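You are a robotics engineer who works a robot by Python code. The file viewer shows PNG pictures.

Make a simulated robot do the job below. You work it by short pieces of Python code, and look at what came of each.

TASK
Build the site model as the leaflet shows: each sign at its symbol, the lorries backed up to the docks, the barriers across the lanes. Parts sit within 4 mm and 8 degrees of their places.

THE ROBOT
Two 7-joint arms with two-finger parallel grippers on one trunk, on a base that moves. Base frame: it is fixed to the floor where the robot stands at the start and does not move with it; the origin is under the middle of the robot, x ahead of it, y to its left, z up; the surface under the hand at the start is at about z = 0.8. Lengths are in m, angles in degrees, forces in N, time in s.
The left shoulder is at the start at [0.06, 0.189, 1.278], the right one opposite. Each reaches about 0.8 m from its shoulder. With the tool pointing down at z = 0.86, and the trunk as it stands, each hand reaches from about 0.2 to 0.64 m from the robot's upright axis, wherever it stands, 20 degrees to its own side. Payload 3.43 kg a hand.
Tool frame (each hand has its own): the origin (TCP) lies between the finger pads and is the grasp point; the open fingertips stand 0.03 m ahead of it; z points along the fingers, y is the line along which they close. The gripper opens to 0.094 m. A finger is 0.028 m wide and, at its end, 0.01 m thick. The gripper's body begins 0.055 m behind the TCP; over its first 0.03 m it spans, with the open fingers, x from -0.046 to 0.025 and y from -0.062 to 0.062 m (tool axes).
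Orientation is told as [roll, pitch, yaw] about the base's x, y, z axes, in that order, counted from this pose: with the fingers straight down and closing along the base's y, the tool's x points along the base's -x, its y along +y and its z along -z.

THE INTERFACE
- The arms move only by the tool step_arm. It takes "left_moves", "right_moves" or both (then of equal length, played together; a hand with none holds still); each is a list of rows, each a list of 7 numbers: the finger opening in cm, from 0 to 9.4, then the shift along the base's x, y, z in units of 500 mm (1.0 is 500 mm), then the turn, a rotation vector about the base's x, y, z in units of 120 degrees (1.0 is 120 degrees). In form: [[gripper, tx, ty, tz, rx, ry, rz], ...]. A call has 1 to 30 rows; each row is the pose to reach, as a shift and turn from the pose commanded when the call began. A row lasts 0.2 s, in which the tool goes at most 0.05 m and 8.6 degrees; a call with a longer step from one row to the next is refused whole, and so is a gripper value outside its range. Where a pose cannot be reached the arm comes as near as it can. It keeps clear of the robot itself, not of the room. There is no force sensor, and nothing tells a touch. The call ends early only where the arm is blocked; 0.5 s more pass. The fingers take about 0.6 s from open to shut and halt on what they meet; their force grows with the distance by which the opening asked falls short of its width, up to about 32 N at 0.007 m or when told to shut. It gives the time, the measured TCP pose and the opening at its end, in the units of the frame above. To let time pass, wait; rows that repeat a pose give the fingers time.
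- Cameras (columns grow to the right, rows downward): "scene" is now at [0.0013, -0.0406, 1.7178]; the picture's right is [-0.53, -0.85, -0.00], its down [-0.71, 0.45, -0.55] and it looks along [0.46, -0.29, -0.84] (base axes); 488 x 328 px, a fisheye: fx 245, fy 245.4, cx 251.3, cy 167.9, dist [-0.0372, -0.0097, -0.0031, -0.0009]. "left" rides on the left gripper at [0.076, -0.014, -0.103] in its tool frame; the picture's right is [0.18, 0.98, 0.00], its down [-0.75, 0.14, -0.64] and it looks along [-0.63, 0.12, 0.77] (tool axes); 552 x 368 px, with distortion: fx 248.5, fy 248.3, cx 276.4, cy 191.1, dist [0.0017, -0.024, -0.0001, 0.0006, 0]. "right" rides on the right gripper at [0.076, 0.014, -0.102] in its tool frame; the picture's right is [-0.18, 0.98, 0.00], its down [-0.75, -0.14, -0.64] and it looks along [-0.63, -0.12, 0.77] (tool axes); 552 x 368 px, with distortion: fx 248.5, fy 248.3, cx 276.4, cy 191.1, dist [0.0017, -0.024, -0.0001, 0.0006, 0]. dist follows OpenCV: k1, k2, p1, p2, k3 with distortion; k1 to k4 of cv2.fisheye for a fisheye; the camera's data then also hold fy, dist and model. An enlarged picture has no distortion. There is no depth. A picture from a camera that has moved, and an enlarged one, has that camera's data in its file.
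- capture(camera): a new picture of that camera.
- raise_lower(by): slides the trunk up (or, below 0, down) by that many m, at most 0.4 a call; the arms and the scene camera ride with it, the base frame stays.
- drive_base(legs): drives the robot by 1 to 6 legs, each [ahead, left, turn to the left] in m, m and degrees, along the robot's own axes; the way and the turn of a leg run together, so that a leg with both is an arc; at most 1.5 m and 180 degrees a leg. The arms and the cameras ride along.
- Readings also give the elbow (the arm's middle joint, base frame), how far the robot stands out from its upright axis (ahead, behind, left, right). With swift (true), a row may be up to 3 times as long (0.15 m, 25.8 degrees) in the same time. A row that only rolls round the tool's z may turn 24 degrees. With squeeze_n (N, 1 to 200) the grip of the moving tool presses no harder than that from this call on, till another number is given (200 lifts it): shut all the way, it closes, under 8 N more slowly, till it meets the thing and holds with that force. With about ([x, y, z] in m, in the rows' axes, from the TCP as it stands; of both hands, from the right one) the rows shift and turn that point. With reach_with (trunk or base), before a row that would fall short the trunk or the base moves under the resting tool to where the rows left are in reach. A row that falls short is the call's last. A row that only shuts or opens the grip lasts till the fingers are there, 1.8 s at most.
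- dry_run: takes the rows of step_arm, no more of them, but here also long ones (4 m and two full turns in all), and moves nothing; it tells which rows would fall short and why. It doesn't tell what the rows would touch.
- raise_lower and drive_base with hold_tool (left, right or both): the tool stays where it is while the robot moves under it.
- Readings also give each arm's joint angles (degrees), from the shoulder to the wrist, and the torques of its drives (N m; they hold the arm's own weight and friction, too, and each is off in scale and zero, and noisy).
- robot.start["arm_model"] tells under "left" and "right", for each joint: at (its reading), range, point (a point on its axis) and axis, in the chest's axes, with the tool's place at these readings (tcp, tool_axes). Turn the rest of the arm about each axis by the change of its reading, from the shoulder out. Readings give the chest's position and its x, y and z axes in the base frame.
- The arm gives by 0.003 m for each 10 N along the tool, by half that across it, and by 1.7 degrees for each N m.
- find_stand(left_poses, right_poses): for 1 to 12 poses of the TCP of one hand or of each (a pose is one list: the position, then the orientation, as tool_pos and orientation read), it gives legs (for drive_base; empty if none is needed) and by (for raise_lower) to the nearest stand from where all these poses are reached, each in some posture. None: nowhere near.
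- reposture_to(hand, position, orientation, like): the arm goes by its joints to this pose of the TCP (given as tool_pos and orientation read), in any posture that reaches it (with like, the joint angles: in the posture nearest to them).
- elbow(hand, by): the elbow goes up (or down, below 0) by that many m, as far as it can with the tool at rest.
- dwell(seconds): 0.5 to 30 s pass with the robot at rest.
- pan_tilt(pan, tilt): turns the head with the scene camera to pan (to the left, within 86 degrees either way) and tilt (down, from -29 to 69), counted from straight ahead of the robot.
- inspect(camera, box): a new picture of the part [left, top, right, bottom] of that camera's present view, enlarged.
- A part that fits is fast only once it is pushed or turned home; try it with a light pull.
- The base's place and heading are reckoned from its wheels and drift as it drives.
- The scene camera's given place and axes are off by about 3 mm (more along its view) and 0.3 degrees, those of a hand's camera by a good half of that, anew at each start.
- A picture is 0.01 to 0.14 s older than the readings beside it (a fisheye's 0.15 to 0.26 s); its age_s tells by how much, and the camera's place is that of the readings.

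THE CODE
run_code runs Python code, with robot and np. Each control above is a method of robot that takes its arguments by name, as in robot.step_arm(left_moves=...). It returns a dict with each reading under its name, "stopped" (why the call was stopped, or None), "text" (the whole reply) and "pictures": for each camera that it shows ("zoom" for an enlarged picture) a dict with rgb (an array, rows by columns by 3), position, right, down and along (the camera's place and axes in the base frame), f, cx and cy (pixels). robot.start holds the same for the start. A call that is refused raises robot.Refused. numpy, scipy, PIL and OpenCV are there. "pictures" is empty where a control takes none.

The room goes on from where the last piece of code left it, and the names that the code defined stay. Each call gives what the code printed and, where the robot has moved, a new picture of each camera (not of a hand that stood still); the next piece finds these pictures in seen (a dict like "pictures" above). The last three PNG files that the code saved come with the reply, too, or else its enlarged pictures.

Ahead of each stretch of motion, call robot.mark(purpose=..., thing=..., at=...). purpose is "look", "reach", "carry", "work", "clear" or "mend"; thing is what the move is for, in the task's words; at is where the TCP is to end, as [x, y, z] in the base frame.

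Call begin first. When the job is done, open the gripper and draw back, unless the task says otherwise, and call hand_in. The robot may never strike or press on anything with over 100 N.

Request:
begin()

```text
The code runs in /workdir/runs/start0.
t: 0.0
left_tool_pos: [0.4566, -0.0575, 1.0587]
left_orientation: [0.0, -0.1, 0.0]
left_width: 0.0943
left_joint angles: [-31.7, 47.8, 5.7, 87.0, 0.0, 39.4, 31.7]
left_joint torques: [1.67, -18.16, -6.85, -3.53, 0.09, -0.09, 0.07]
left_elbow: [0.284, 0.0499, 1.4488]
right_tool_pos: [0.1738, -0.5293, 1.0555]
right_orientation: [0.1, 0.1, 0.0]
right_width: 0.094
right_joint angles: [71.6, 20.1, 35.2, 98.3, 0.0, 26.4, -71.6]
right_joint torques: [-0.41, -9.75, -9.72, -4.7, 0.01, 0.01, 0.12]
right_elbow: [0.1239, -0.3821, 1.4876]
trunk travel left (down, up): [-0.85, 0.14]
robot x, y, heading: [0.0002, 0.001, -0.2]
stands out: [0.511, 0.23, 0.277, 0.591]
chest position: [0.0011, -0.0027, 1.2783]
chest axes: [[1.0, 0.0, -0.0011], [0.0, 1.0, 0.0018], [0.0011, -0.0018, 1.0]]
head pan, tilt: [-32.3, 56.8]
at 0 s; pictures: scene, right, left
```

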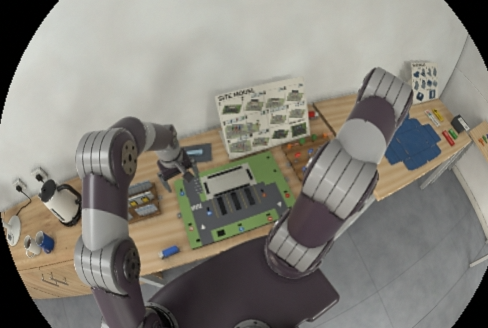

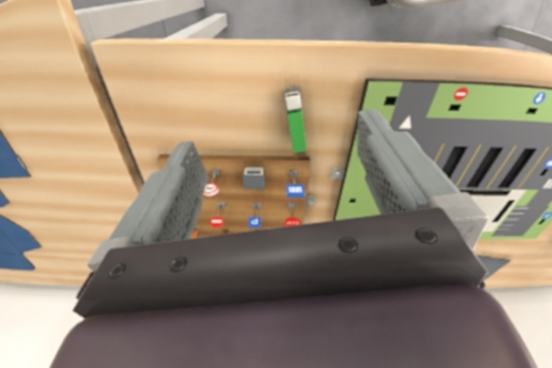

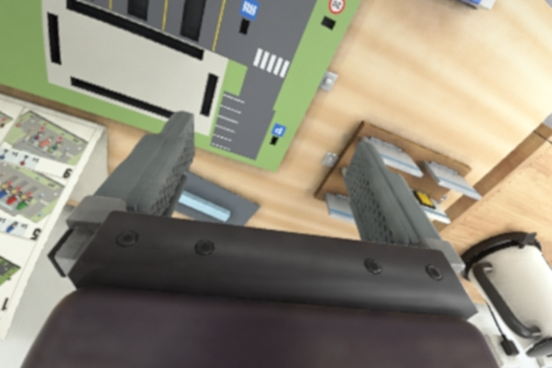

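```python
from PIL import Image
import cv2, json
def save(p,name,scale=1):
    im=Image.fromarray(p['rgb'] if isinstance(p,dict) else p)
    if scale!=1: im=im.resize((int(im.width*scale),int(im.height*scale)),Image.LANCZOS)
    im.save(name)
print(robot.start.keys())
for k,v in robot.start['pictures'].items(): print(k,{a:b for a,b in v.items() if a!='rgb'})
r=robot.inspect(camera='scene',box=[205,70,325,165]); z1=r['pictures']['zoom']; print(z1['rgb'].shape,{a:b for a,b in z1.items() if a!='rgb'}); save(z1,'a.png',2)
r=robot.inspect(camera='scene',box=[165,145,305,255]); z2=r['pictures']['zoom']; save(z2,'b.png',2)
r=robot.inspect(camera='scene',box=[100,130,220,270]); z3=r['pictures']['zoom']; save(z3,'c.png',2)
print(robot.start['arm_model'])
```

```text
dict_keys(['stopped', 'text', 't', 'left_tool_pos', 'left_orientation', 'left_width', 'left_joint angles', 'left_joint torques', 'left_elbow', 'right_tool_pos', 'right_orientation', 'right_width', 'right_joint angles', 'right_joint torques', 'right_elbow', 'trunk travel left (down, up)', 'robot x, y, heading', 'stands out', 'chest position', 'chest axes', 'head pan, tilt', 'pictures', 'arm_model'])
scene {'position': array([ 1.3000e-03, -4.0600e-02,  1.7178e+00]), 'right': array([-0.5342, -0.8454, -0.0009]), 'down': array([-0.7077,  0.4478, -0.5465]), 'along': array([ 0.4624, -0.2912, -0.8375]), 'f': 245.0, 'cx': 251.3, 'cy': 167.9, 'fy': 245.4, 'dist': array([-0.0372, -0.0097, -0.0031, -0.0009]), 'model': 'fisheye', 'age_s': 0.168}
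right {'position': array([ 0.0969, -0.5141,  1.1599]), 'right': array([1.810e-01, 9.835e-01, 1.000e-04]), 'down': array([ 0.7543, -0.1389,  0.6418]), 'along': array([ 0.6312, -0.1161, -0.7669]), 'f': 248.5, 'cx': 276.4, 'cy': 191.1, 'fy': 248.3, 'dist': array([ 0.0017, -0.024 , -0.0001,  0.0006,  0.    ]), 'model': 'radial', 'age_s': 0.04}
left {'position': array([ 0.3782, -0.0708,  1.1632]), 'right': array([-1.847e-01,  9.828e-01,  3.000e-04]), 'down': array([0.7537, 0.1415, 0.6417]), 'along': array([ 0.6306,  0.1188, -0.7669]), 'f': 248.5, 'cx': 276.4, 'cy': 191.1, 'fy': 248.3, 'dist': array([ 0.0017, -0.024 , -0.0001,  0.0006,  0.    ]), 'model': 'radial', 'age_s': 0.035}
(488, 488, 3) {'position': array([ 1.3000e-03, -4.0600e-02,  1.7178e+00]), 'right': array([-0.5342, -0.8454, -0.0009]), 'down': array([-0.7077,  0.4478, -0.5465]), 'along': array([ 0.4624, -0.2912, -0.8375]), 'f': 909.3, 'cx': 185.6, 'cy': 449.9, 'age_s': 0.168}
{'left': {'at': [-31.7, 47.83, 5.68, 87.04, 0.05, 39.42, 31.66], 'range': [[-129.0, 129.0], [-18.0, 155.0], [-26.0, 95.0], [2.0, 147.0], [-164.0, 164.0], [-115.0, 55.0], [-172.0, 172.0]], 'point': [[0.0587, 0.191, -0.0999], [0.0586, 0.1911, 0.0001], [0.1586, 0.1295, 0.1069], [0.2846, 0.0517, 0.1737], [0.3543, 0.0086, 0.1291], [0.4539, -0.0531, -0.0127], [0.4539, -0.0532, -0.0827]], 'axis': [[-0.0011, 0.0018, 1.0], [0.5255, 0.8508, -0.0009], [0.5255, 0.8508, -0.0009], [0.5255, 0.8508, -0.0009], [-0.5415, 0.3353, 0.7709], [0.525, 0.8511, -0.0015], [-0.0014, 0.0026, 1.0]], 'slides': [False, False, False, False, False, False, False], 'tcp': [0.4541, -0.0536, -0.2177], 'tool_axes': [[-1.0, 0.0001, -0.0014], [0.0001, 1.0, -0.0026], [0.0014, -0.0026, -1.0]]}, 'right': {'at': [71.59, 20.13, 35.16, 98.28, -0.02, 26.39, -71.57], 'range': [[-129.0, 129.0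], [-18.0, 155.0], [-26.0, 95.0], [2.0, 147.0], [-164.0, 164.0], [-115.0, 55.0], [-172.0, 172.0]], 'point': [[0.0587, -0.1867, -0.0992], [0.0586, -0.1865, 0.0008], [0.0757, -0.2381, 0.15], [0.1231, -0.3805, 0.2122], [0.1451, -0.4467, 0.1503], [0.1712, -0.5247, -0.0142], [0.1712, -0.5249, -0.0842]], 'axis': [[0.0011, -0.0018, -1.0], [0.9488, 0.3158, 0.0005], [0.9488, 0.3158, 0.0005], [0.9488, 0.3158, 0.0005], [0.1416, -0.4241, -0.8945], [0.9487, 0.3162, 0.0003], [0.0012, -0.0026, -1.0]], 'slides': [False, False, False, False, False, False, False], 'tcp': [0.1714, -0.5252, -0.2192], 'tool_axes': [[-1.0, 0.0, -0.0012], [0.0, 1.0, -0.0026], [0.0012, -0.0026, -1.0]]}}
at 0 s; pictures: a.png, b.png, c.png
```

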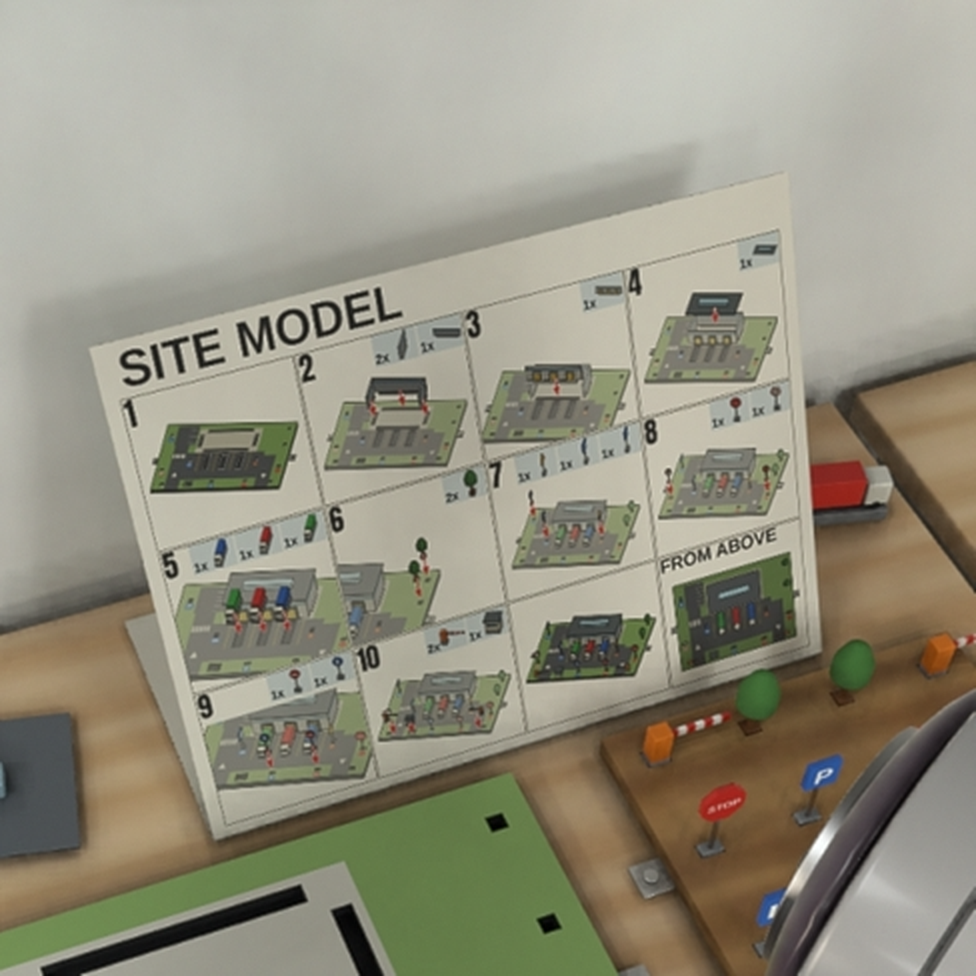

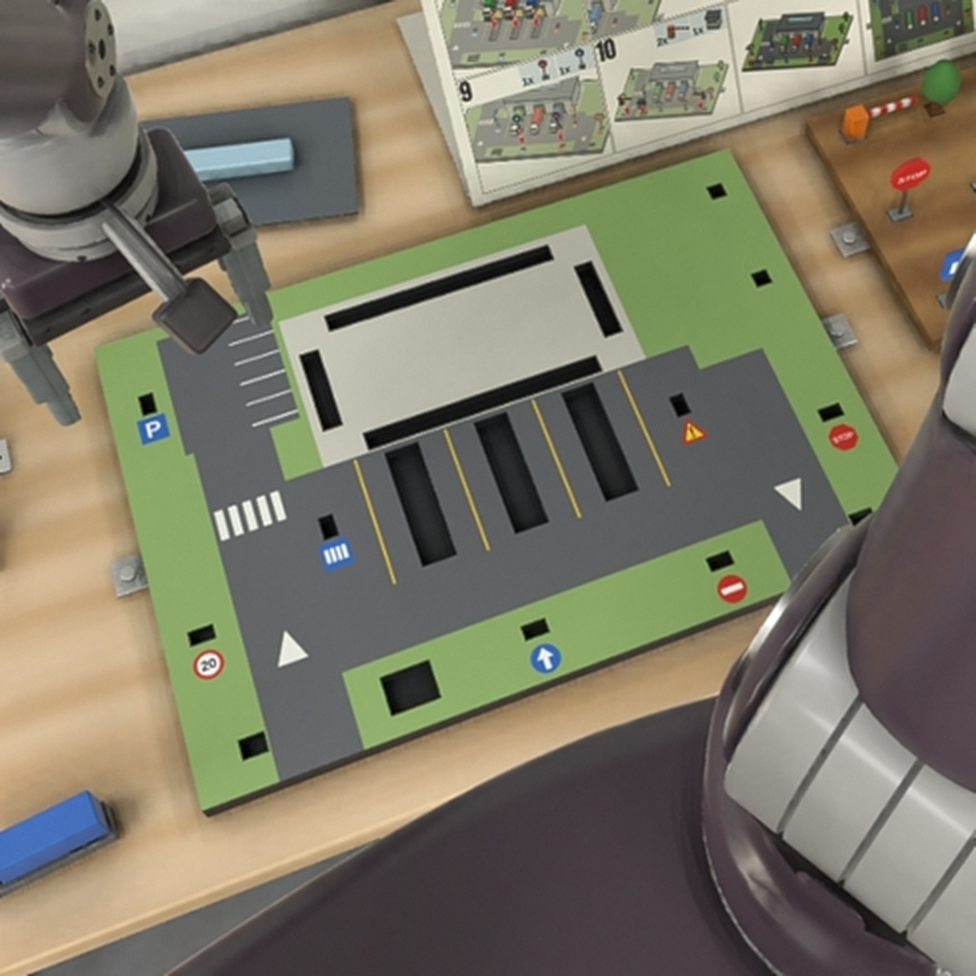

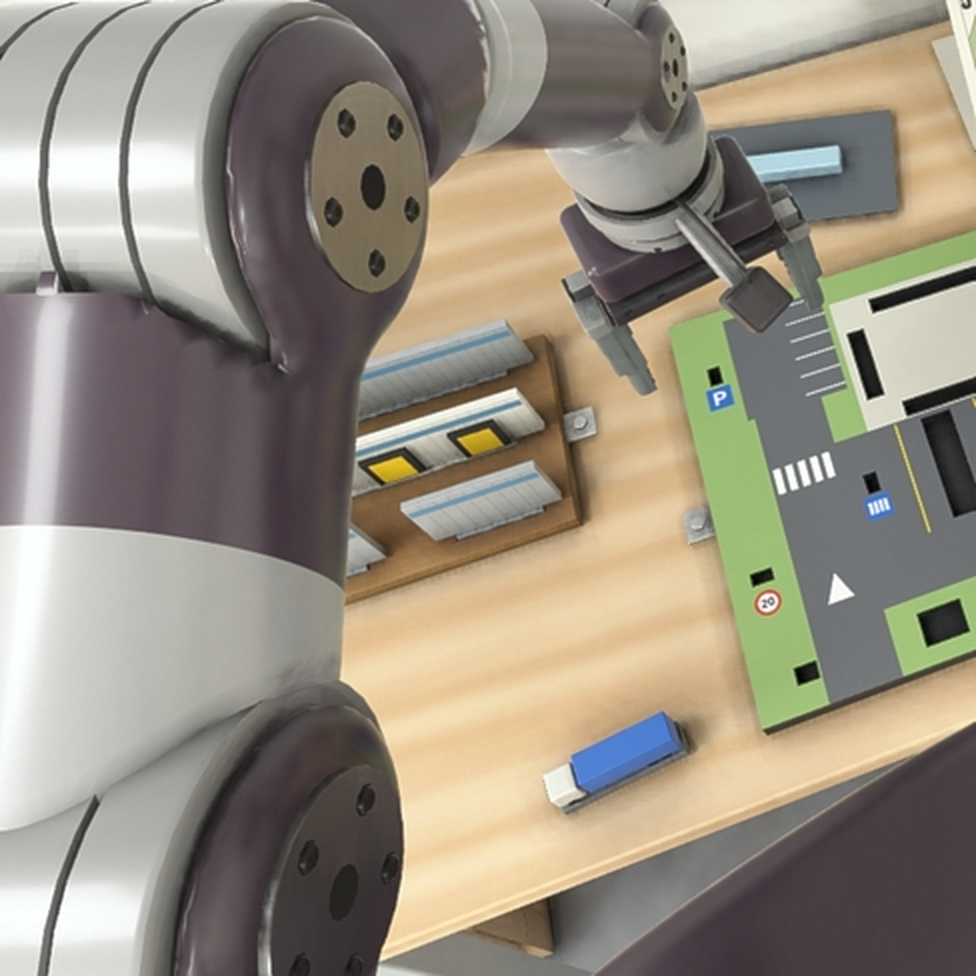

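```python
def zoom(cam,box,name=None,scale=2):
    z=robot.inspect(camera=cam,box=box)['pictures']['zoom']
    if name: save(z,name,scale)
    return z
za=zoom('scene',[214,80,274,140],'a.png',2.5); print(za['f'])
zb=zoom('scene',[255,70,315,130],'b.png',2.5)
zc=zoom('scene',[220,105,280,165],'c.png',2.5)
```

```text
1820.5
at 0 s; pictures: a.png, b.png, c.png
```

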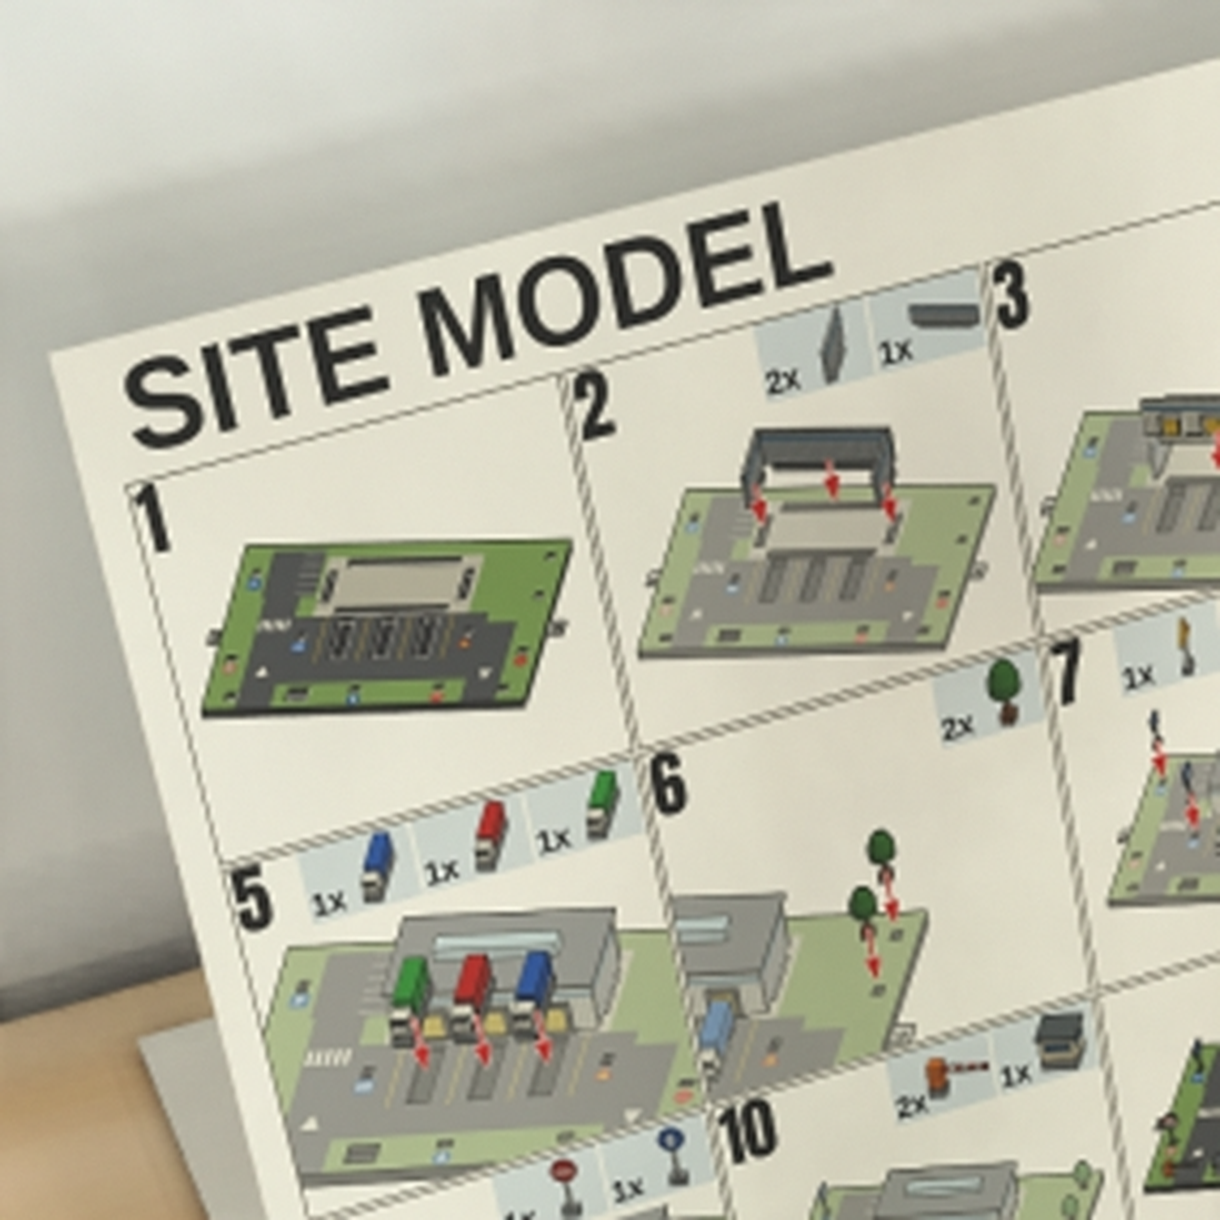

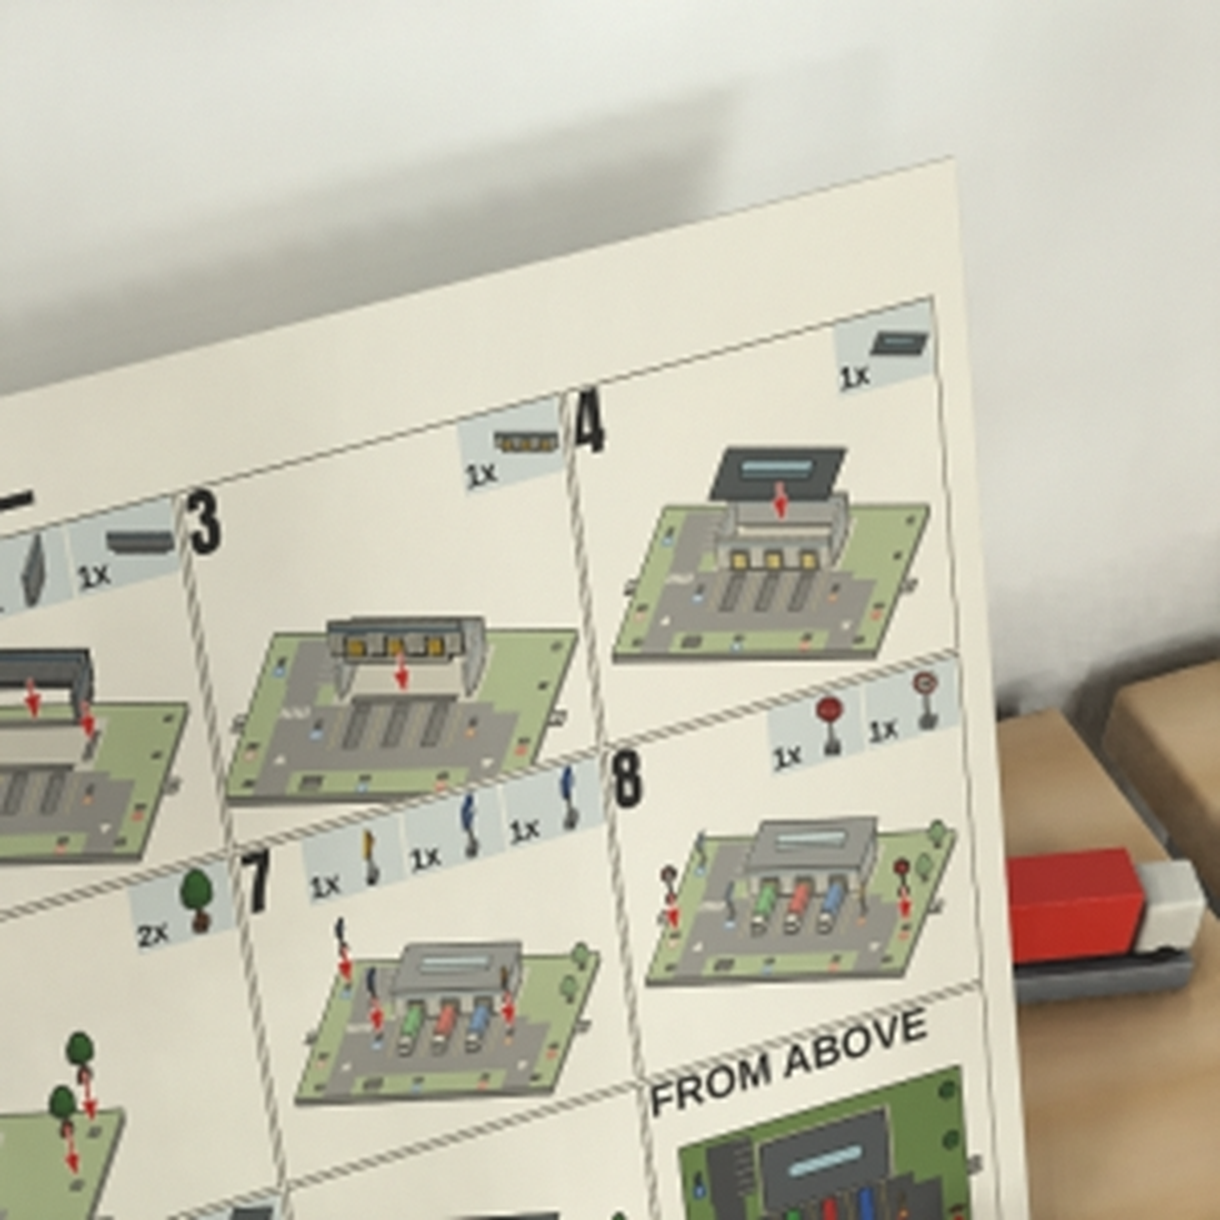

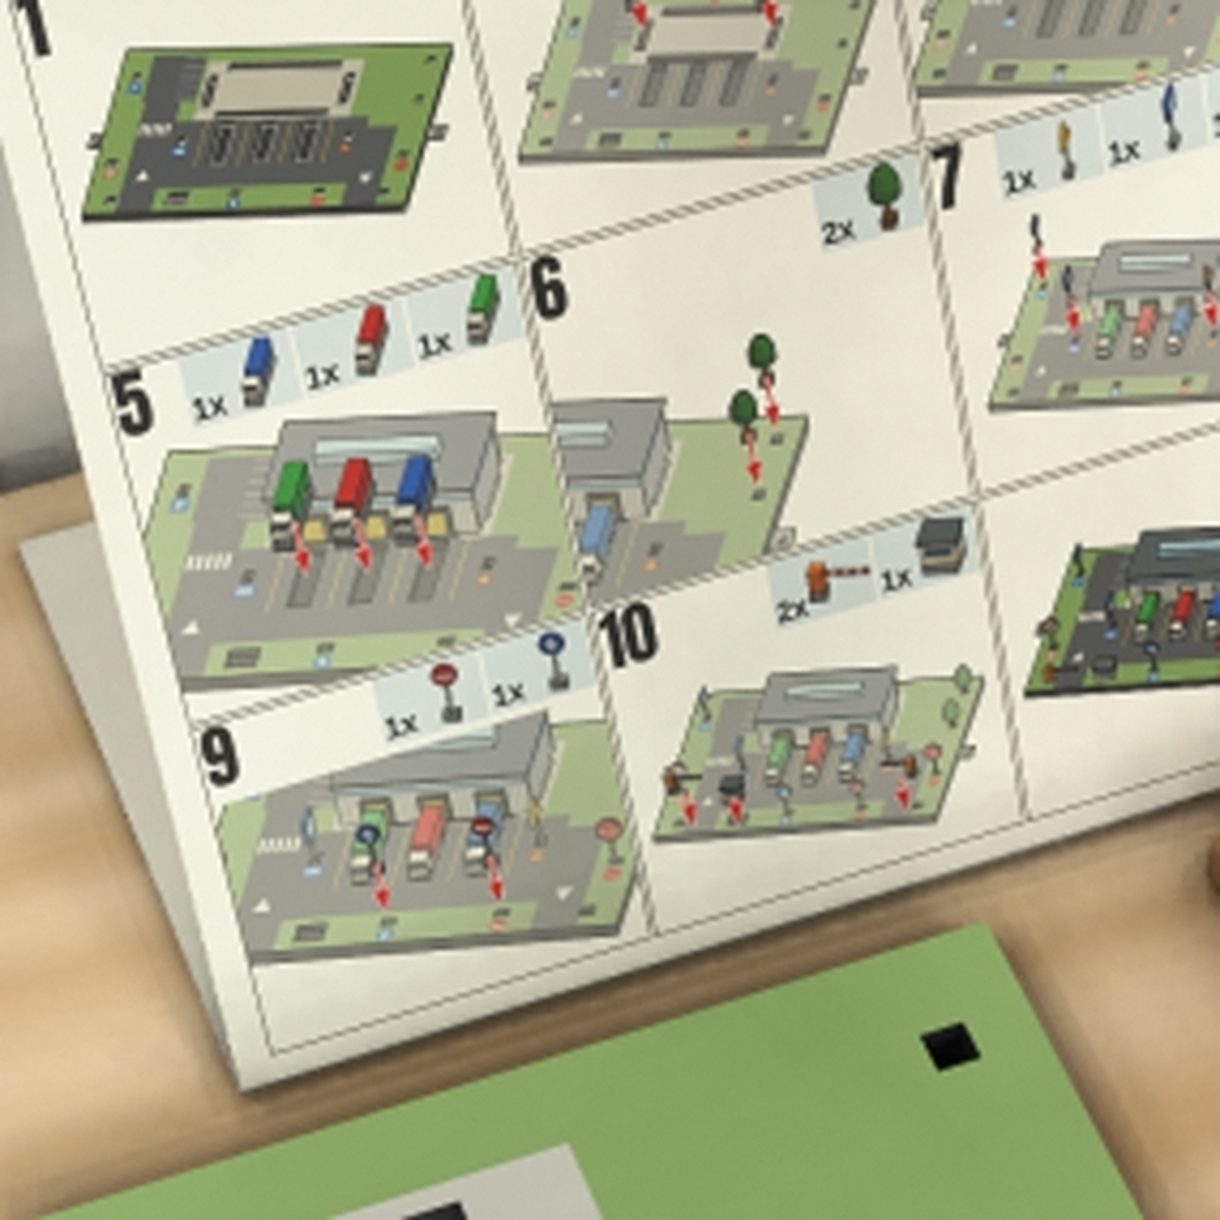

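```python
zd=zoom('scene',[262,105,312,155],'a.png',2.5); print(zd['f'])
zr=zoom('right',[140,60,380,250],'b.png',2); print(zr['rgb'].shape,zr['f'])
ze=zoom('scene',[270,105,350,185],'c.png',2.5)
```

```text
1820.5
(372, 552, 3) 483.7
at 0 s; pictures: a.png, b.png, c.png
```

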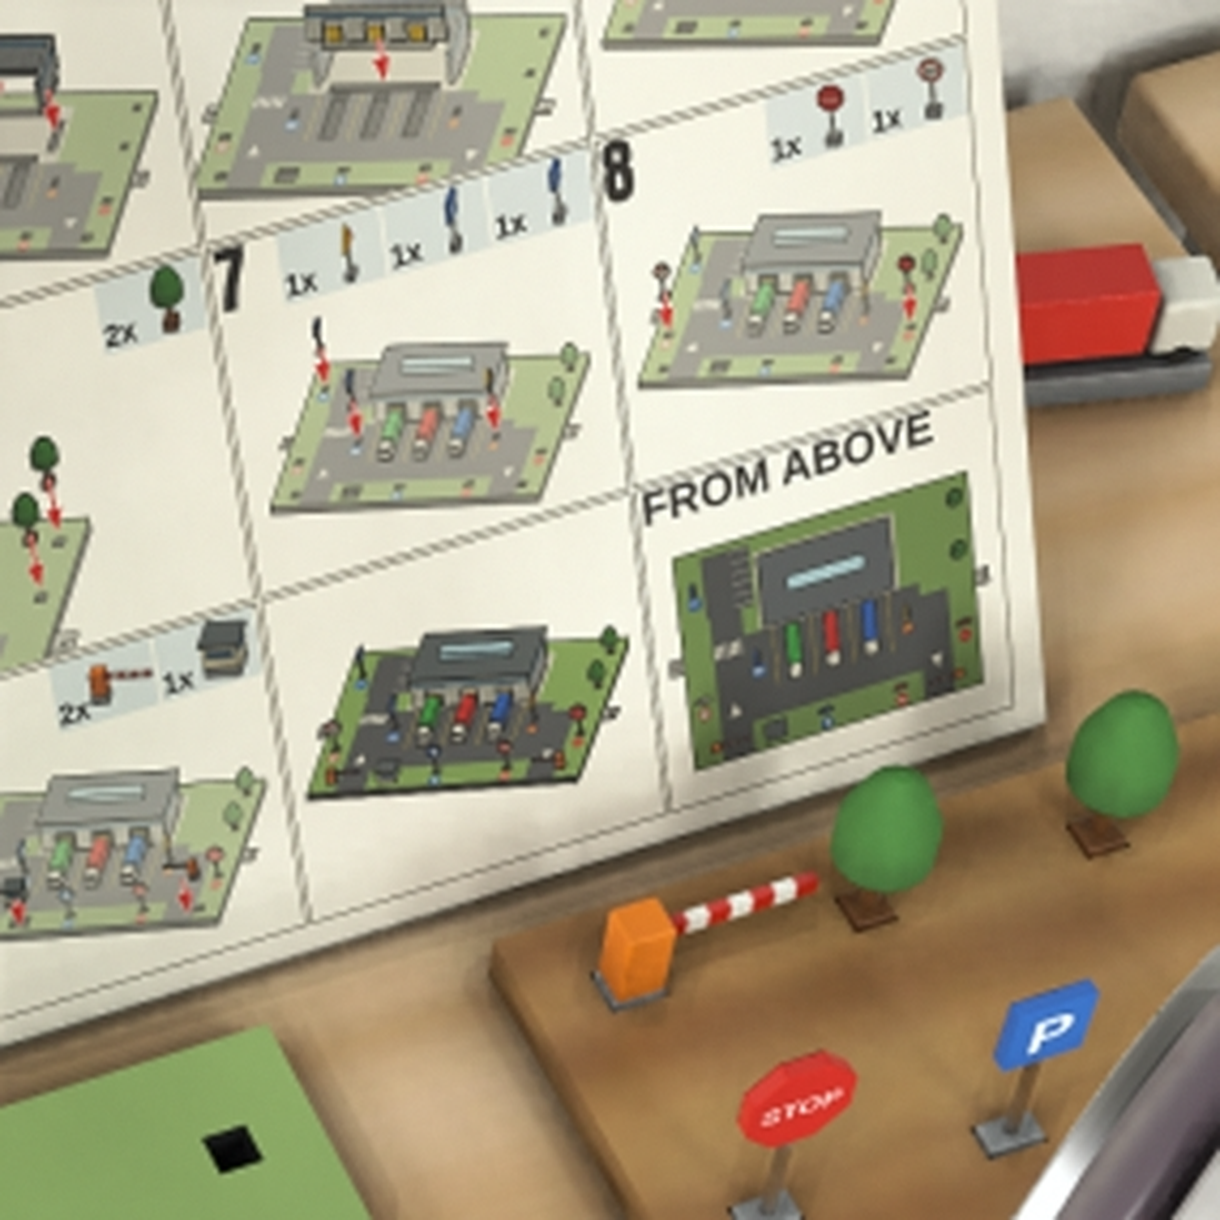

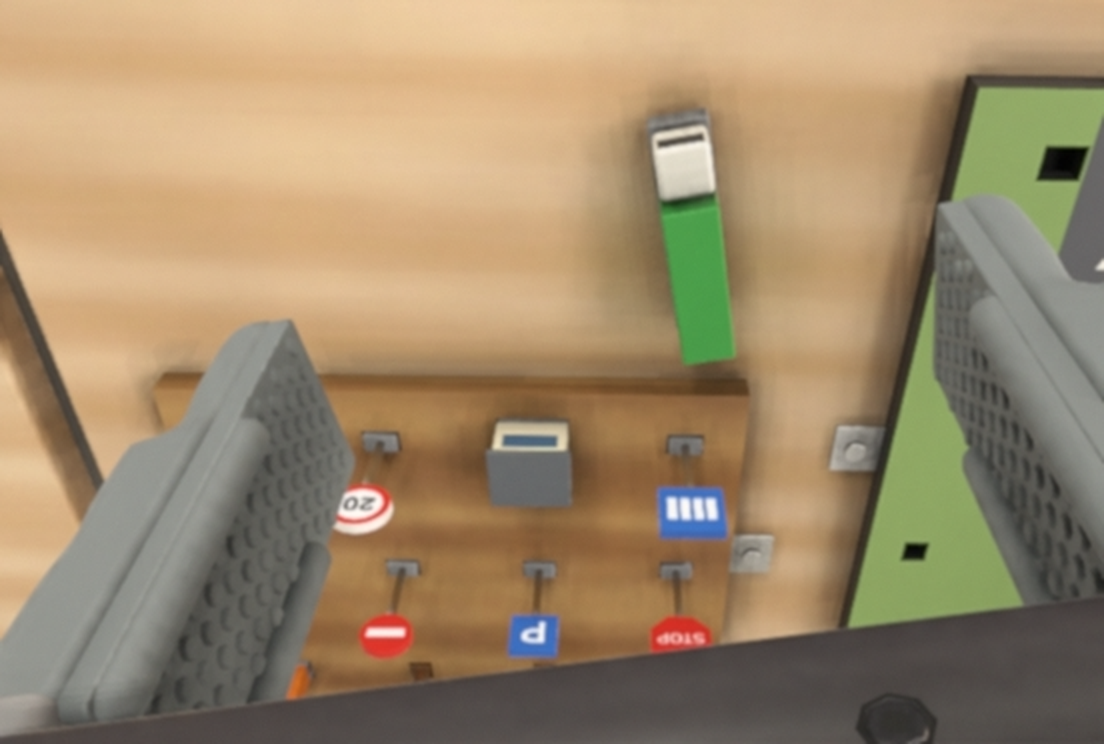

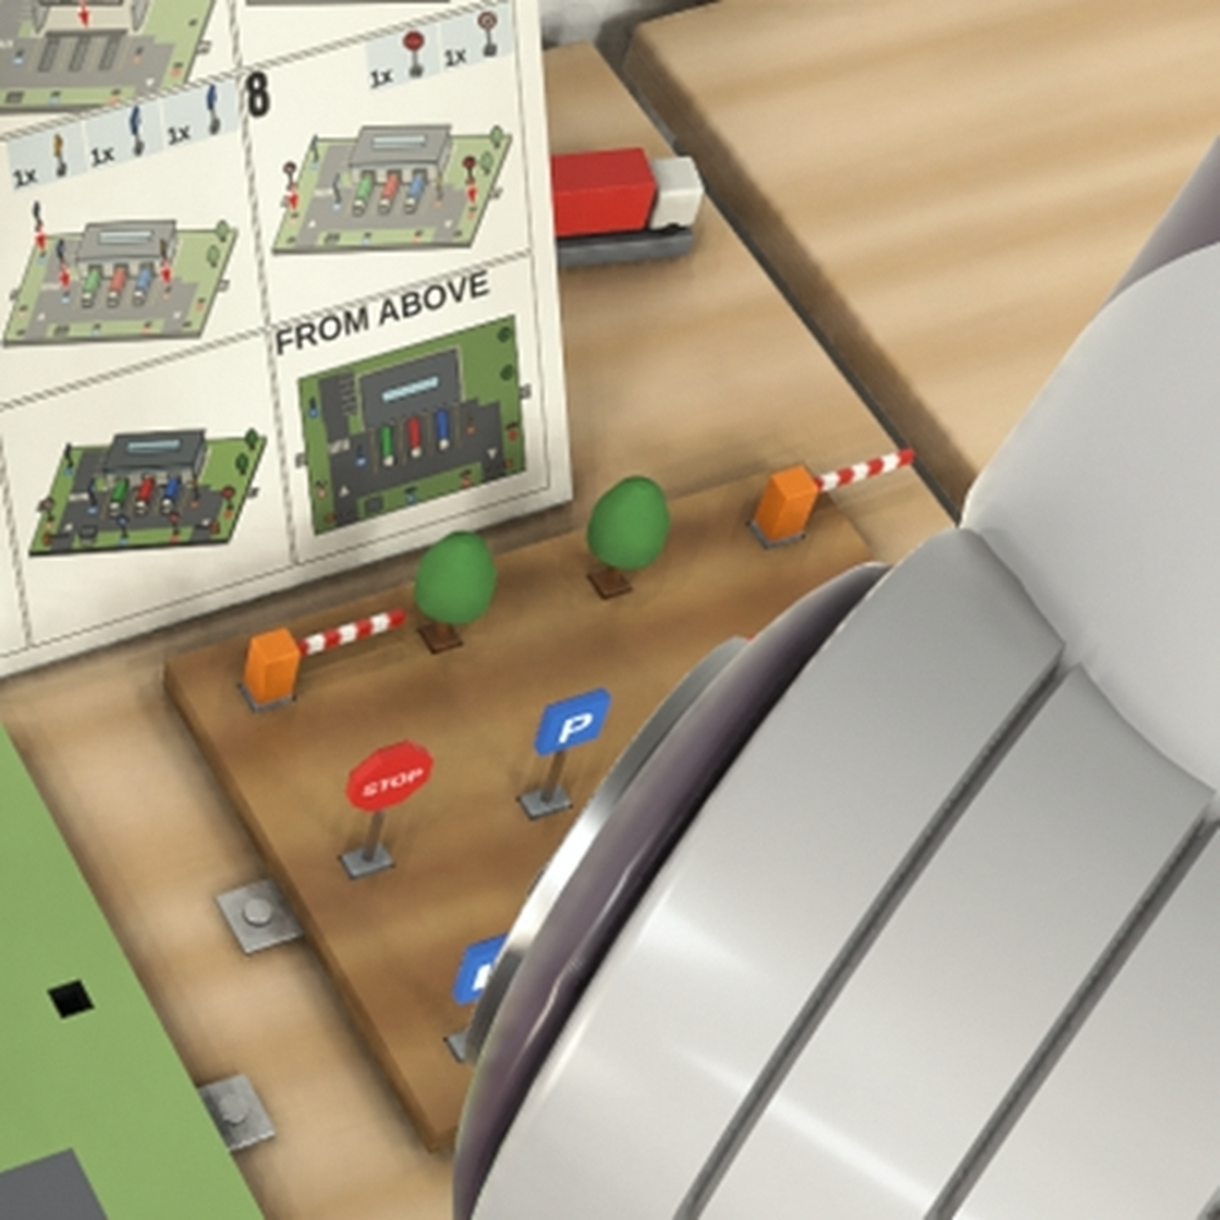

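```python
def Rc(p): return np.array([p['right'],p['down'],p['along']],float)
def proj(p,X):
    X=np.atleast_2d(np.array(X,float)); c=(X-p['position'])@Rc(p).T
    x=c[:,0]/c[:,2]; y=c[:,1]/c[:,2]
    fx=p['f']; fy=p.get('fy',fx); m=p.get('model')
    if m=='fisheye':
        r=np.hypot(c[:,0],c[:,1]); th=np.arctan2(r,c[:,2]); k=p['dist']
        td=th*(1+k[0]*th**2+k[1]*th**4+k[2]*th**6+k[3]*th**8)
        x=td*c[:,0]/np.maximum(r,1e-9); y=td*c[:,1]/np.maximum(r,1e-9)
    elif m=='radial':
        k1,k2,p1,p2,k3=p['dist']; r2=x*x+y*y; g=1+k1*r2+k2*r2**2+k3*r2**3
        x,y=x*g+2*p1*x*y+p2*(r2+2*x*x), y*g+p1*(r2+2*y*y)+2*p2*x*y
    return np.stack([fx*x+p['cx'],fy*y+p['cy']],1)
def ray(p,uv):
    uv=np.atleast_2d(np.array(uv,float)); fx=p['f']; fy=p.get('fy',fx); m=p.get('model')
    K=np.array([[fx,0,p['cx']],[0,fy,p['cy']],[0,0,1]],float)
    if m=='fisheye': n=cv2.fisheye.undistortPoints(uv[:,None,:],K,np.array(p['dist'],float))[:,0]
    elif m=='radial': n=cv2.undistortPoints(uv[:,None,:],K,np.array(p['dist'],float))[:,0]
    else: n=(uv-[p['cx'],p['cy']])/[fx,fy]
    d=np.c_[n,np.ones(len(n))]@Rc(p); return d/np.linalg.norm(d,axis=1,keepdims=True)
def onz(p,uv,z):
    d=ray(p,uv); t=(z-p['position'][2])/d[:,2]; return p['position']+d*t[:,None]
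def tri(obs):
    A=np.zeros((3,3)); b=np.zeros(3); L=[]
    for p,uv in obs:
        d=ray(p,uv)[0]; M=np.eye(3)-np.outer(d,d); A+=M; b+=M@p['position']; L.append((M,p['position']))
    X=np.linalg.solve(A,b); return X,[round(1000*np.linalg.norm(M@(X-o)),1) for M,o in L]
np.set_printoptions(precision=4,suppress=True,linewidth=160)
S=2
def px(u,v,s=2): return [(u+.5)/s-.5,(v+.5)/s-.5]
zr1=zoom('right',[340,60,552,250],'a.png',2)
zl1=zoom('left',[30,0,380,190],'b.png',2)
zl2=zoom('left',[300,100,500,240],'c.png',2)
print(zr1['rgb'].shape,zl1['rgb'].shape,zl2['rgb'].shape)
for uv in [(205,812),(97,347),(728,150)]: print(onz(z2,px(*uv),0.81))
```

```text
(372, 552, 3) (372, 552, 3) (372, 552, 3)
[[0.3091 0.035  0.81  ]]
[[ 0.6254 -0.029   0.81  ]]
[[ 0.5353 -0.4793  0.81  ]]
at 0 s; pictures: a.png, b.png, c.png
```

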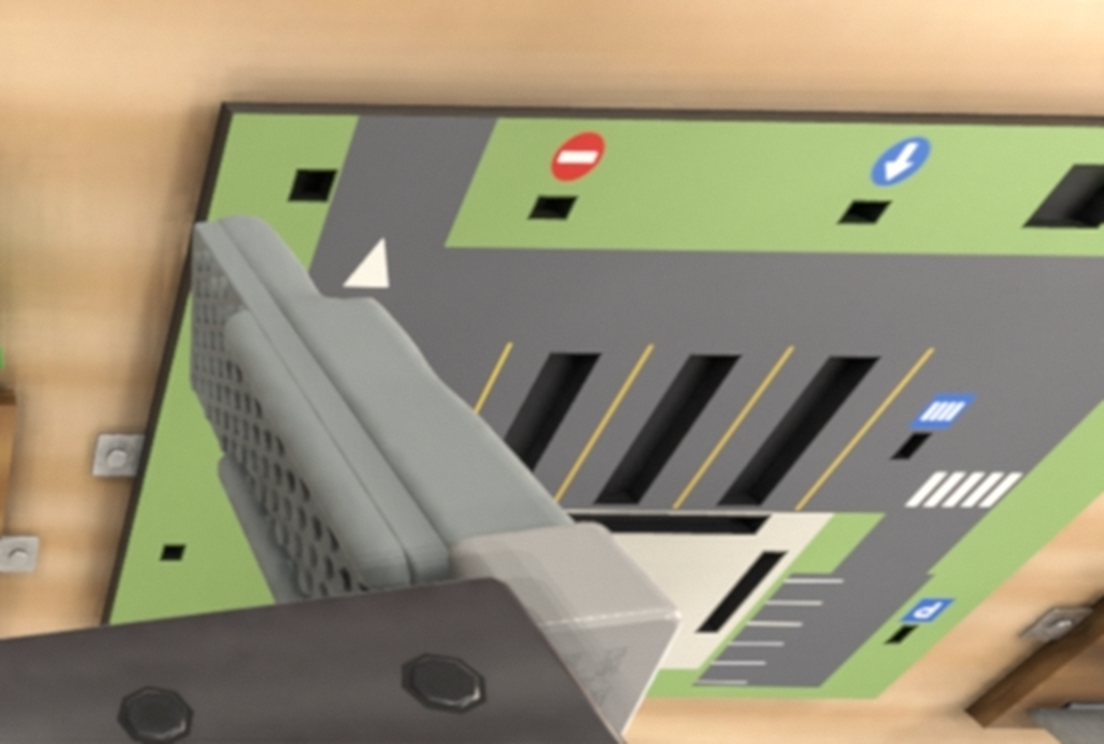

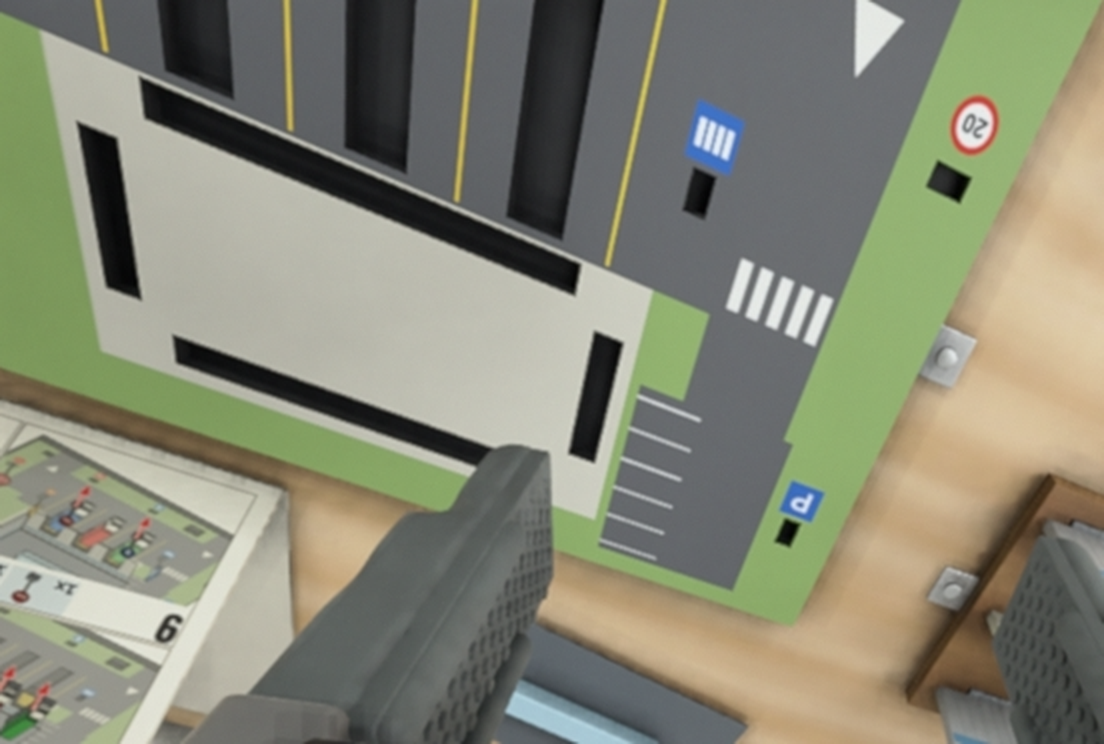

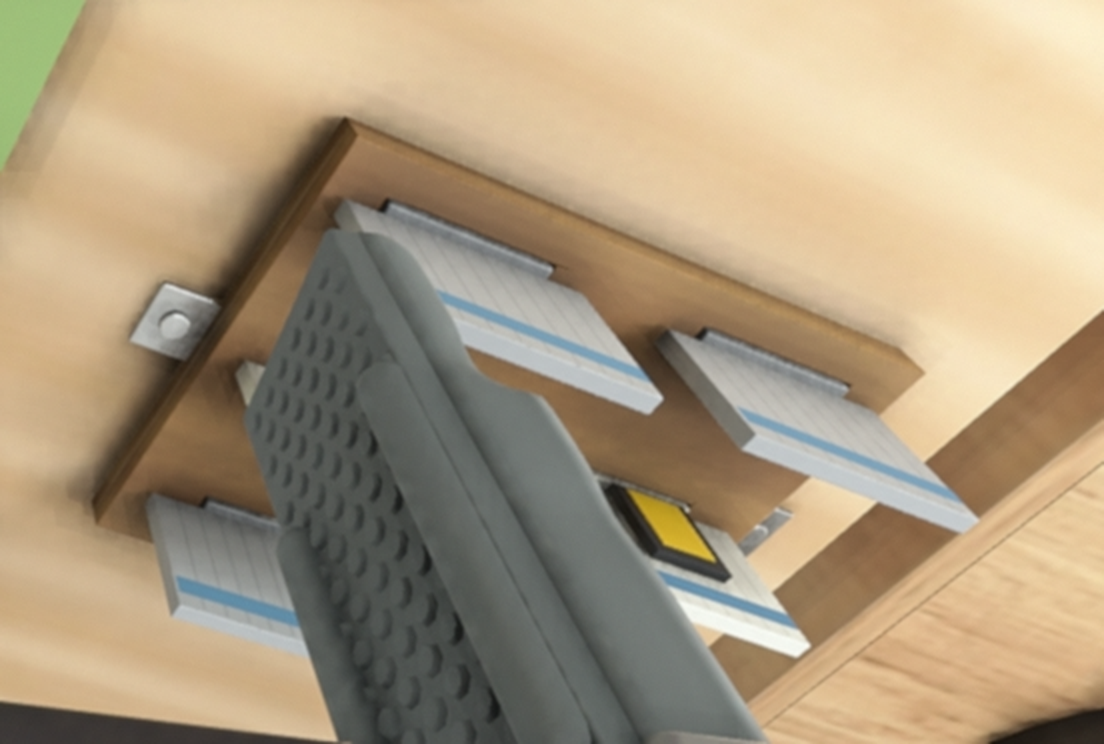

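```python
obs={'P':[(z2,px(152,428)),(zr1,px(928,610)),(zl1,px(801,500))],
'cross':[(z2,px(336,553)),(zr1,px(942,411)),(zl1,px(714,137))],
'20':[(z2,px(208,664)),(zl1,px(975,125))],
'arrow':[(z2,px(545,657)),(zr1,px(901,161))],
'noent':[(z2,px(731,588)),(zr1,px(578,157))],
'FL':[(z2,px(97,347)),(zr1,px(880,697)),(zl1,px(794,624))]}
for k,o in obs.items(): print(k,*tri(o), tri(o[1:])[0] if len(o)>2 else '')
print('screwL',tri([(z2,px(128,575)),(zl1,px(947,356))]))
print('screwR',tri([(z2,px(840,330)),(zr1,px(117,455))]))
print('rackscrew',tri([(z3,px(580,423)),(zl1,px(953,589))]))
```

```text
P [ 0.5424 -0.0358  0.8189] [np.float64(1.5), np.float64(1.9), np.float64(0.6)] [ 0.5417 -0.0358  0.8186]
cross [ 0.4033 -0.0967  0.8187] [np.float64(1.4), np.float64(1.7), np.float64(0.3)] [ 0.4028 -0.0964  0.8179]
20 [ 0.3818 -0.002   0.8214] [np.float64(0.3), np.float64(0.3)] 
arrow [ 0.2786 -0.1711  0.8192] [np.float64(1.9), np.float64(1.9)] 
noent [ 0.2555 -0.2879  0.8189] [np.float64(1.6), np.float64(1.6)] 
FL [ 0.6161 -0.0271  0.821 ] [np.float64(2.5), np.float64(2.6), np.float64(1.4)] [ 0.6171 -0.0252  0.8191]
screwL (array([0.4651, 0.0168, 0.8081]), [np.float64(0.2), np.float64(0.2)])
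screwR (array([ 0.3692, -0.4561,  0.8086]), [np.float64(1.8), np.float64(1.8)])
rackscrew (array([0.5838, 0.0591, 0.811 ]), [np.float64(0.1), np.float64(0.1)])
at 0 s; pictures: none, as the robot has not moved
```

```python
def mosaic_caps(cam,x0,y0,x1,y1,w,h):
    out=[]
    nx=int(np.ceil((x1-x0-w)/(w*0.85)))+1; ny=int(np.ceil((y1-y0-h)/(h*0.85)))+1
    for yy in np.linspace(y0,y1-h,ny):
        for xx in np.linspace(x0,x1-w,nx):
            out.append(zoom(cam,[int(xx),int(yy),int(xx)+w,int(yy)+h]))
    return out
PSI=np.radians(-11.4); O=np.array([0,0.])
def W(a,b,z=None):
    x=O[0]+np.cos(PSI)*a-np.sin(PSI)*b; y=O[1]+np.sin(PSI)*a+np.cos(PSI)*b
    return np.array([x,y]) if z is None else np.array([x,y,z+0*x])
def AB(X):
    X=np.array(X,float); x=X[...,0]-O[0]; y=X[...,1]-O[1]
    r=[np.cos(PSI)*x+np.sin(PSI)*y,-np.sin(PSI)*x+np.cos(PSI)*y]
    if X.shape[-1]==3: r.append(X[...,2])
    return np.stack(r,-1)
def ortho(ps,a0,a1,b0,b1,z,res=0.0005,grid=0.05,name=None):
    aa=np.arange(a1,a0,-res); bb=np.arange(b1,b0,-res)
    B,A=np.meshgrid(bb,aa); X=W(A.ravel(),B.ravel(),z).T
    img=np.zeros(A.shape+(3,),np.uint8); best=np.full(A.shape,-1.)
    for p in ps:
        uv=proj(p,X); H,Wd=p['rgb'].shape[:2]
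        front=((X-p['position'])@p['along']>0).reshape(A.shape)
        u=uv[:,0].reshape(A.shape).astype(np.float32); v=uv[:,1].reshape(A.shape).astype(np.float32)
        m=np.minimum(np.minimum(u,Wd-1-u),np.minimum(v,H-1-v)); m[~front]=-1
        w=cv2.remap(np.ascontiguousarray(p['rgb']),u,v,cv2.INTER_CUBIC)
        s=(m>best)&(m>=0); img[s]=w[s]; best[s]=m[s]
    raw=img.copy()
    if grid:
        for a in np.arange(np.ceil(a0/grid)*grid,a1,grid):
            r=int(round((a1-a)/res)); cv2.line(img,(0,r),(12,r),(255,0,255),1); cv2.putText(img,'%.3f'%a,(14,r+4),0,0.4,(255,0,255),1)
            for b in np.arange(np.ceil(b0/grid)*grid,b1,grid):
                c=int(round((b1-b)/res)); cv2.drawMarker(img,(c,r),(255,0,255),cv2.MARKER_CROSS,7,1)
        for b in np.arange(np.ceil(b0/grid)*grid,b1,grid):
            c=int(round((b1-b)/res)); cv2.putText(img,'%.3f'%b,(c-18,12),0,0.4,(255,0,255),1)
    if name: Image.fromarray(img).save(name)
    return raw
M0=mosaic_caps('scene',110,100,350,270,80,80); print(len(M0))
o1=ortho(M0,0.25,0.70,-0.42,0.16,0.819,0.0005,name='a.png')
o2=ortho(M0,0.15,0.95,-0.75,0.55,0.805,0.001,0.1,name='b.png')
```

```text
12
at 0 s; pictures: a.png, b.png
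```

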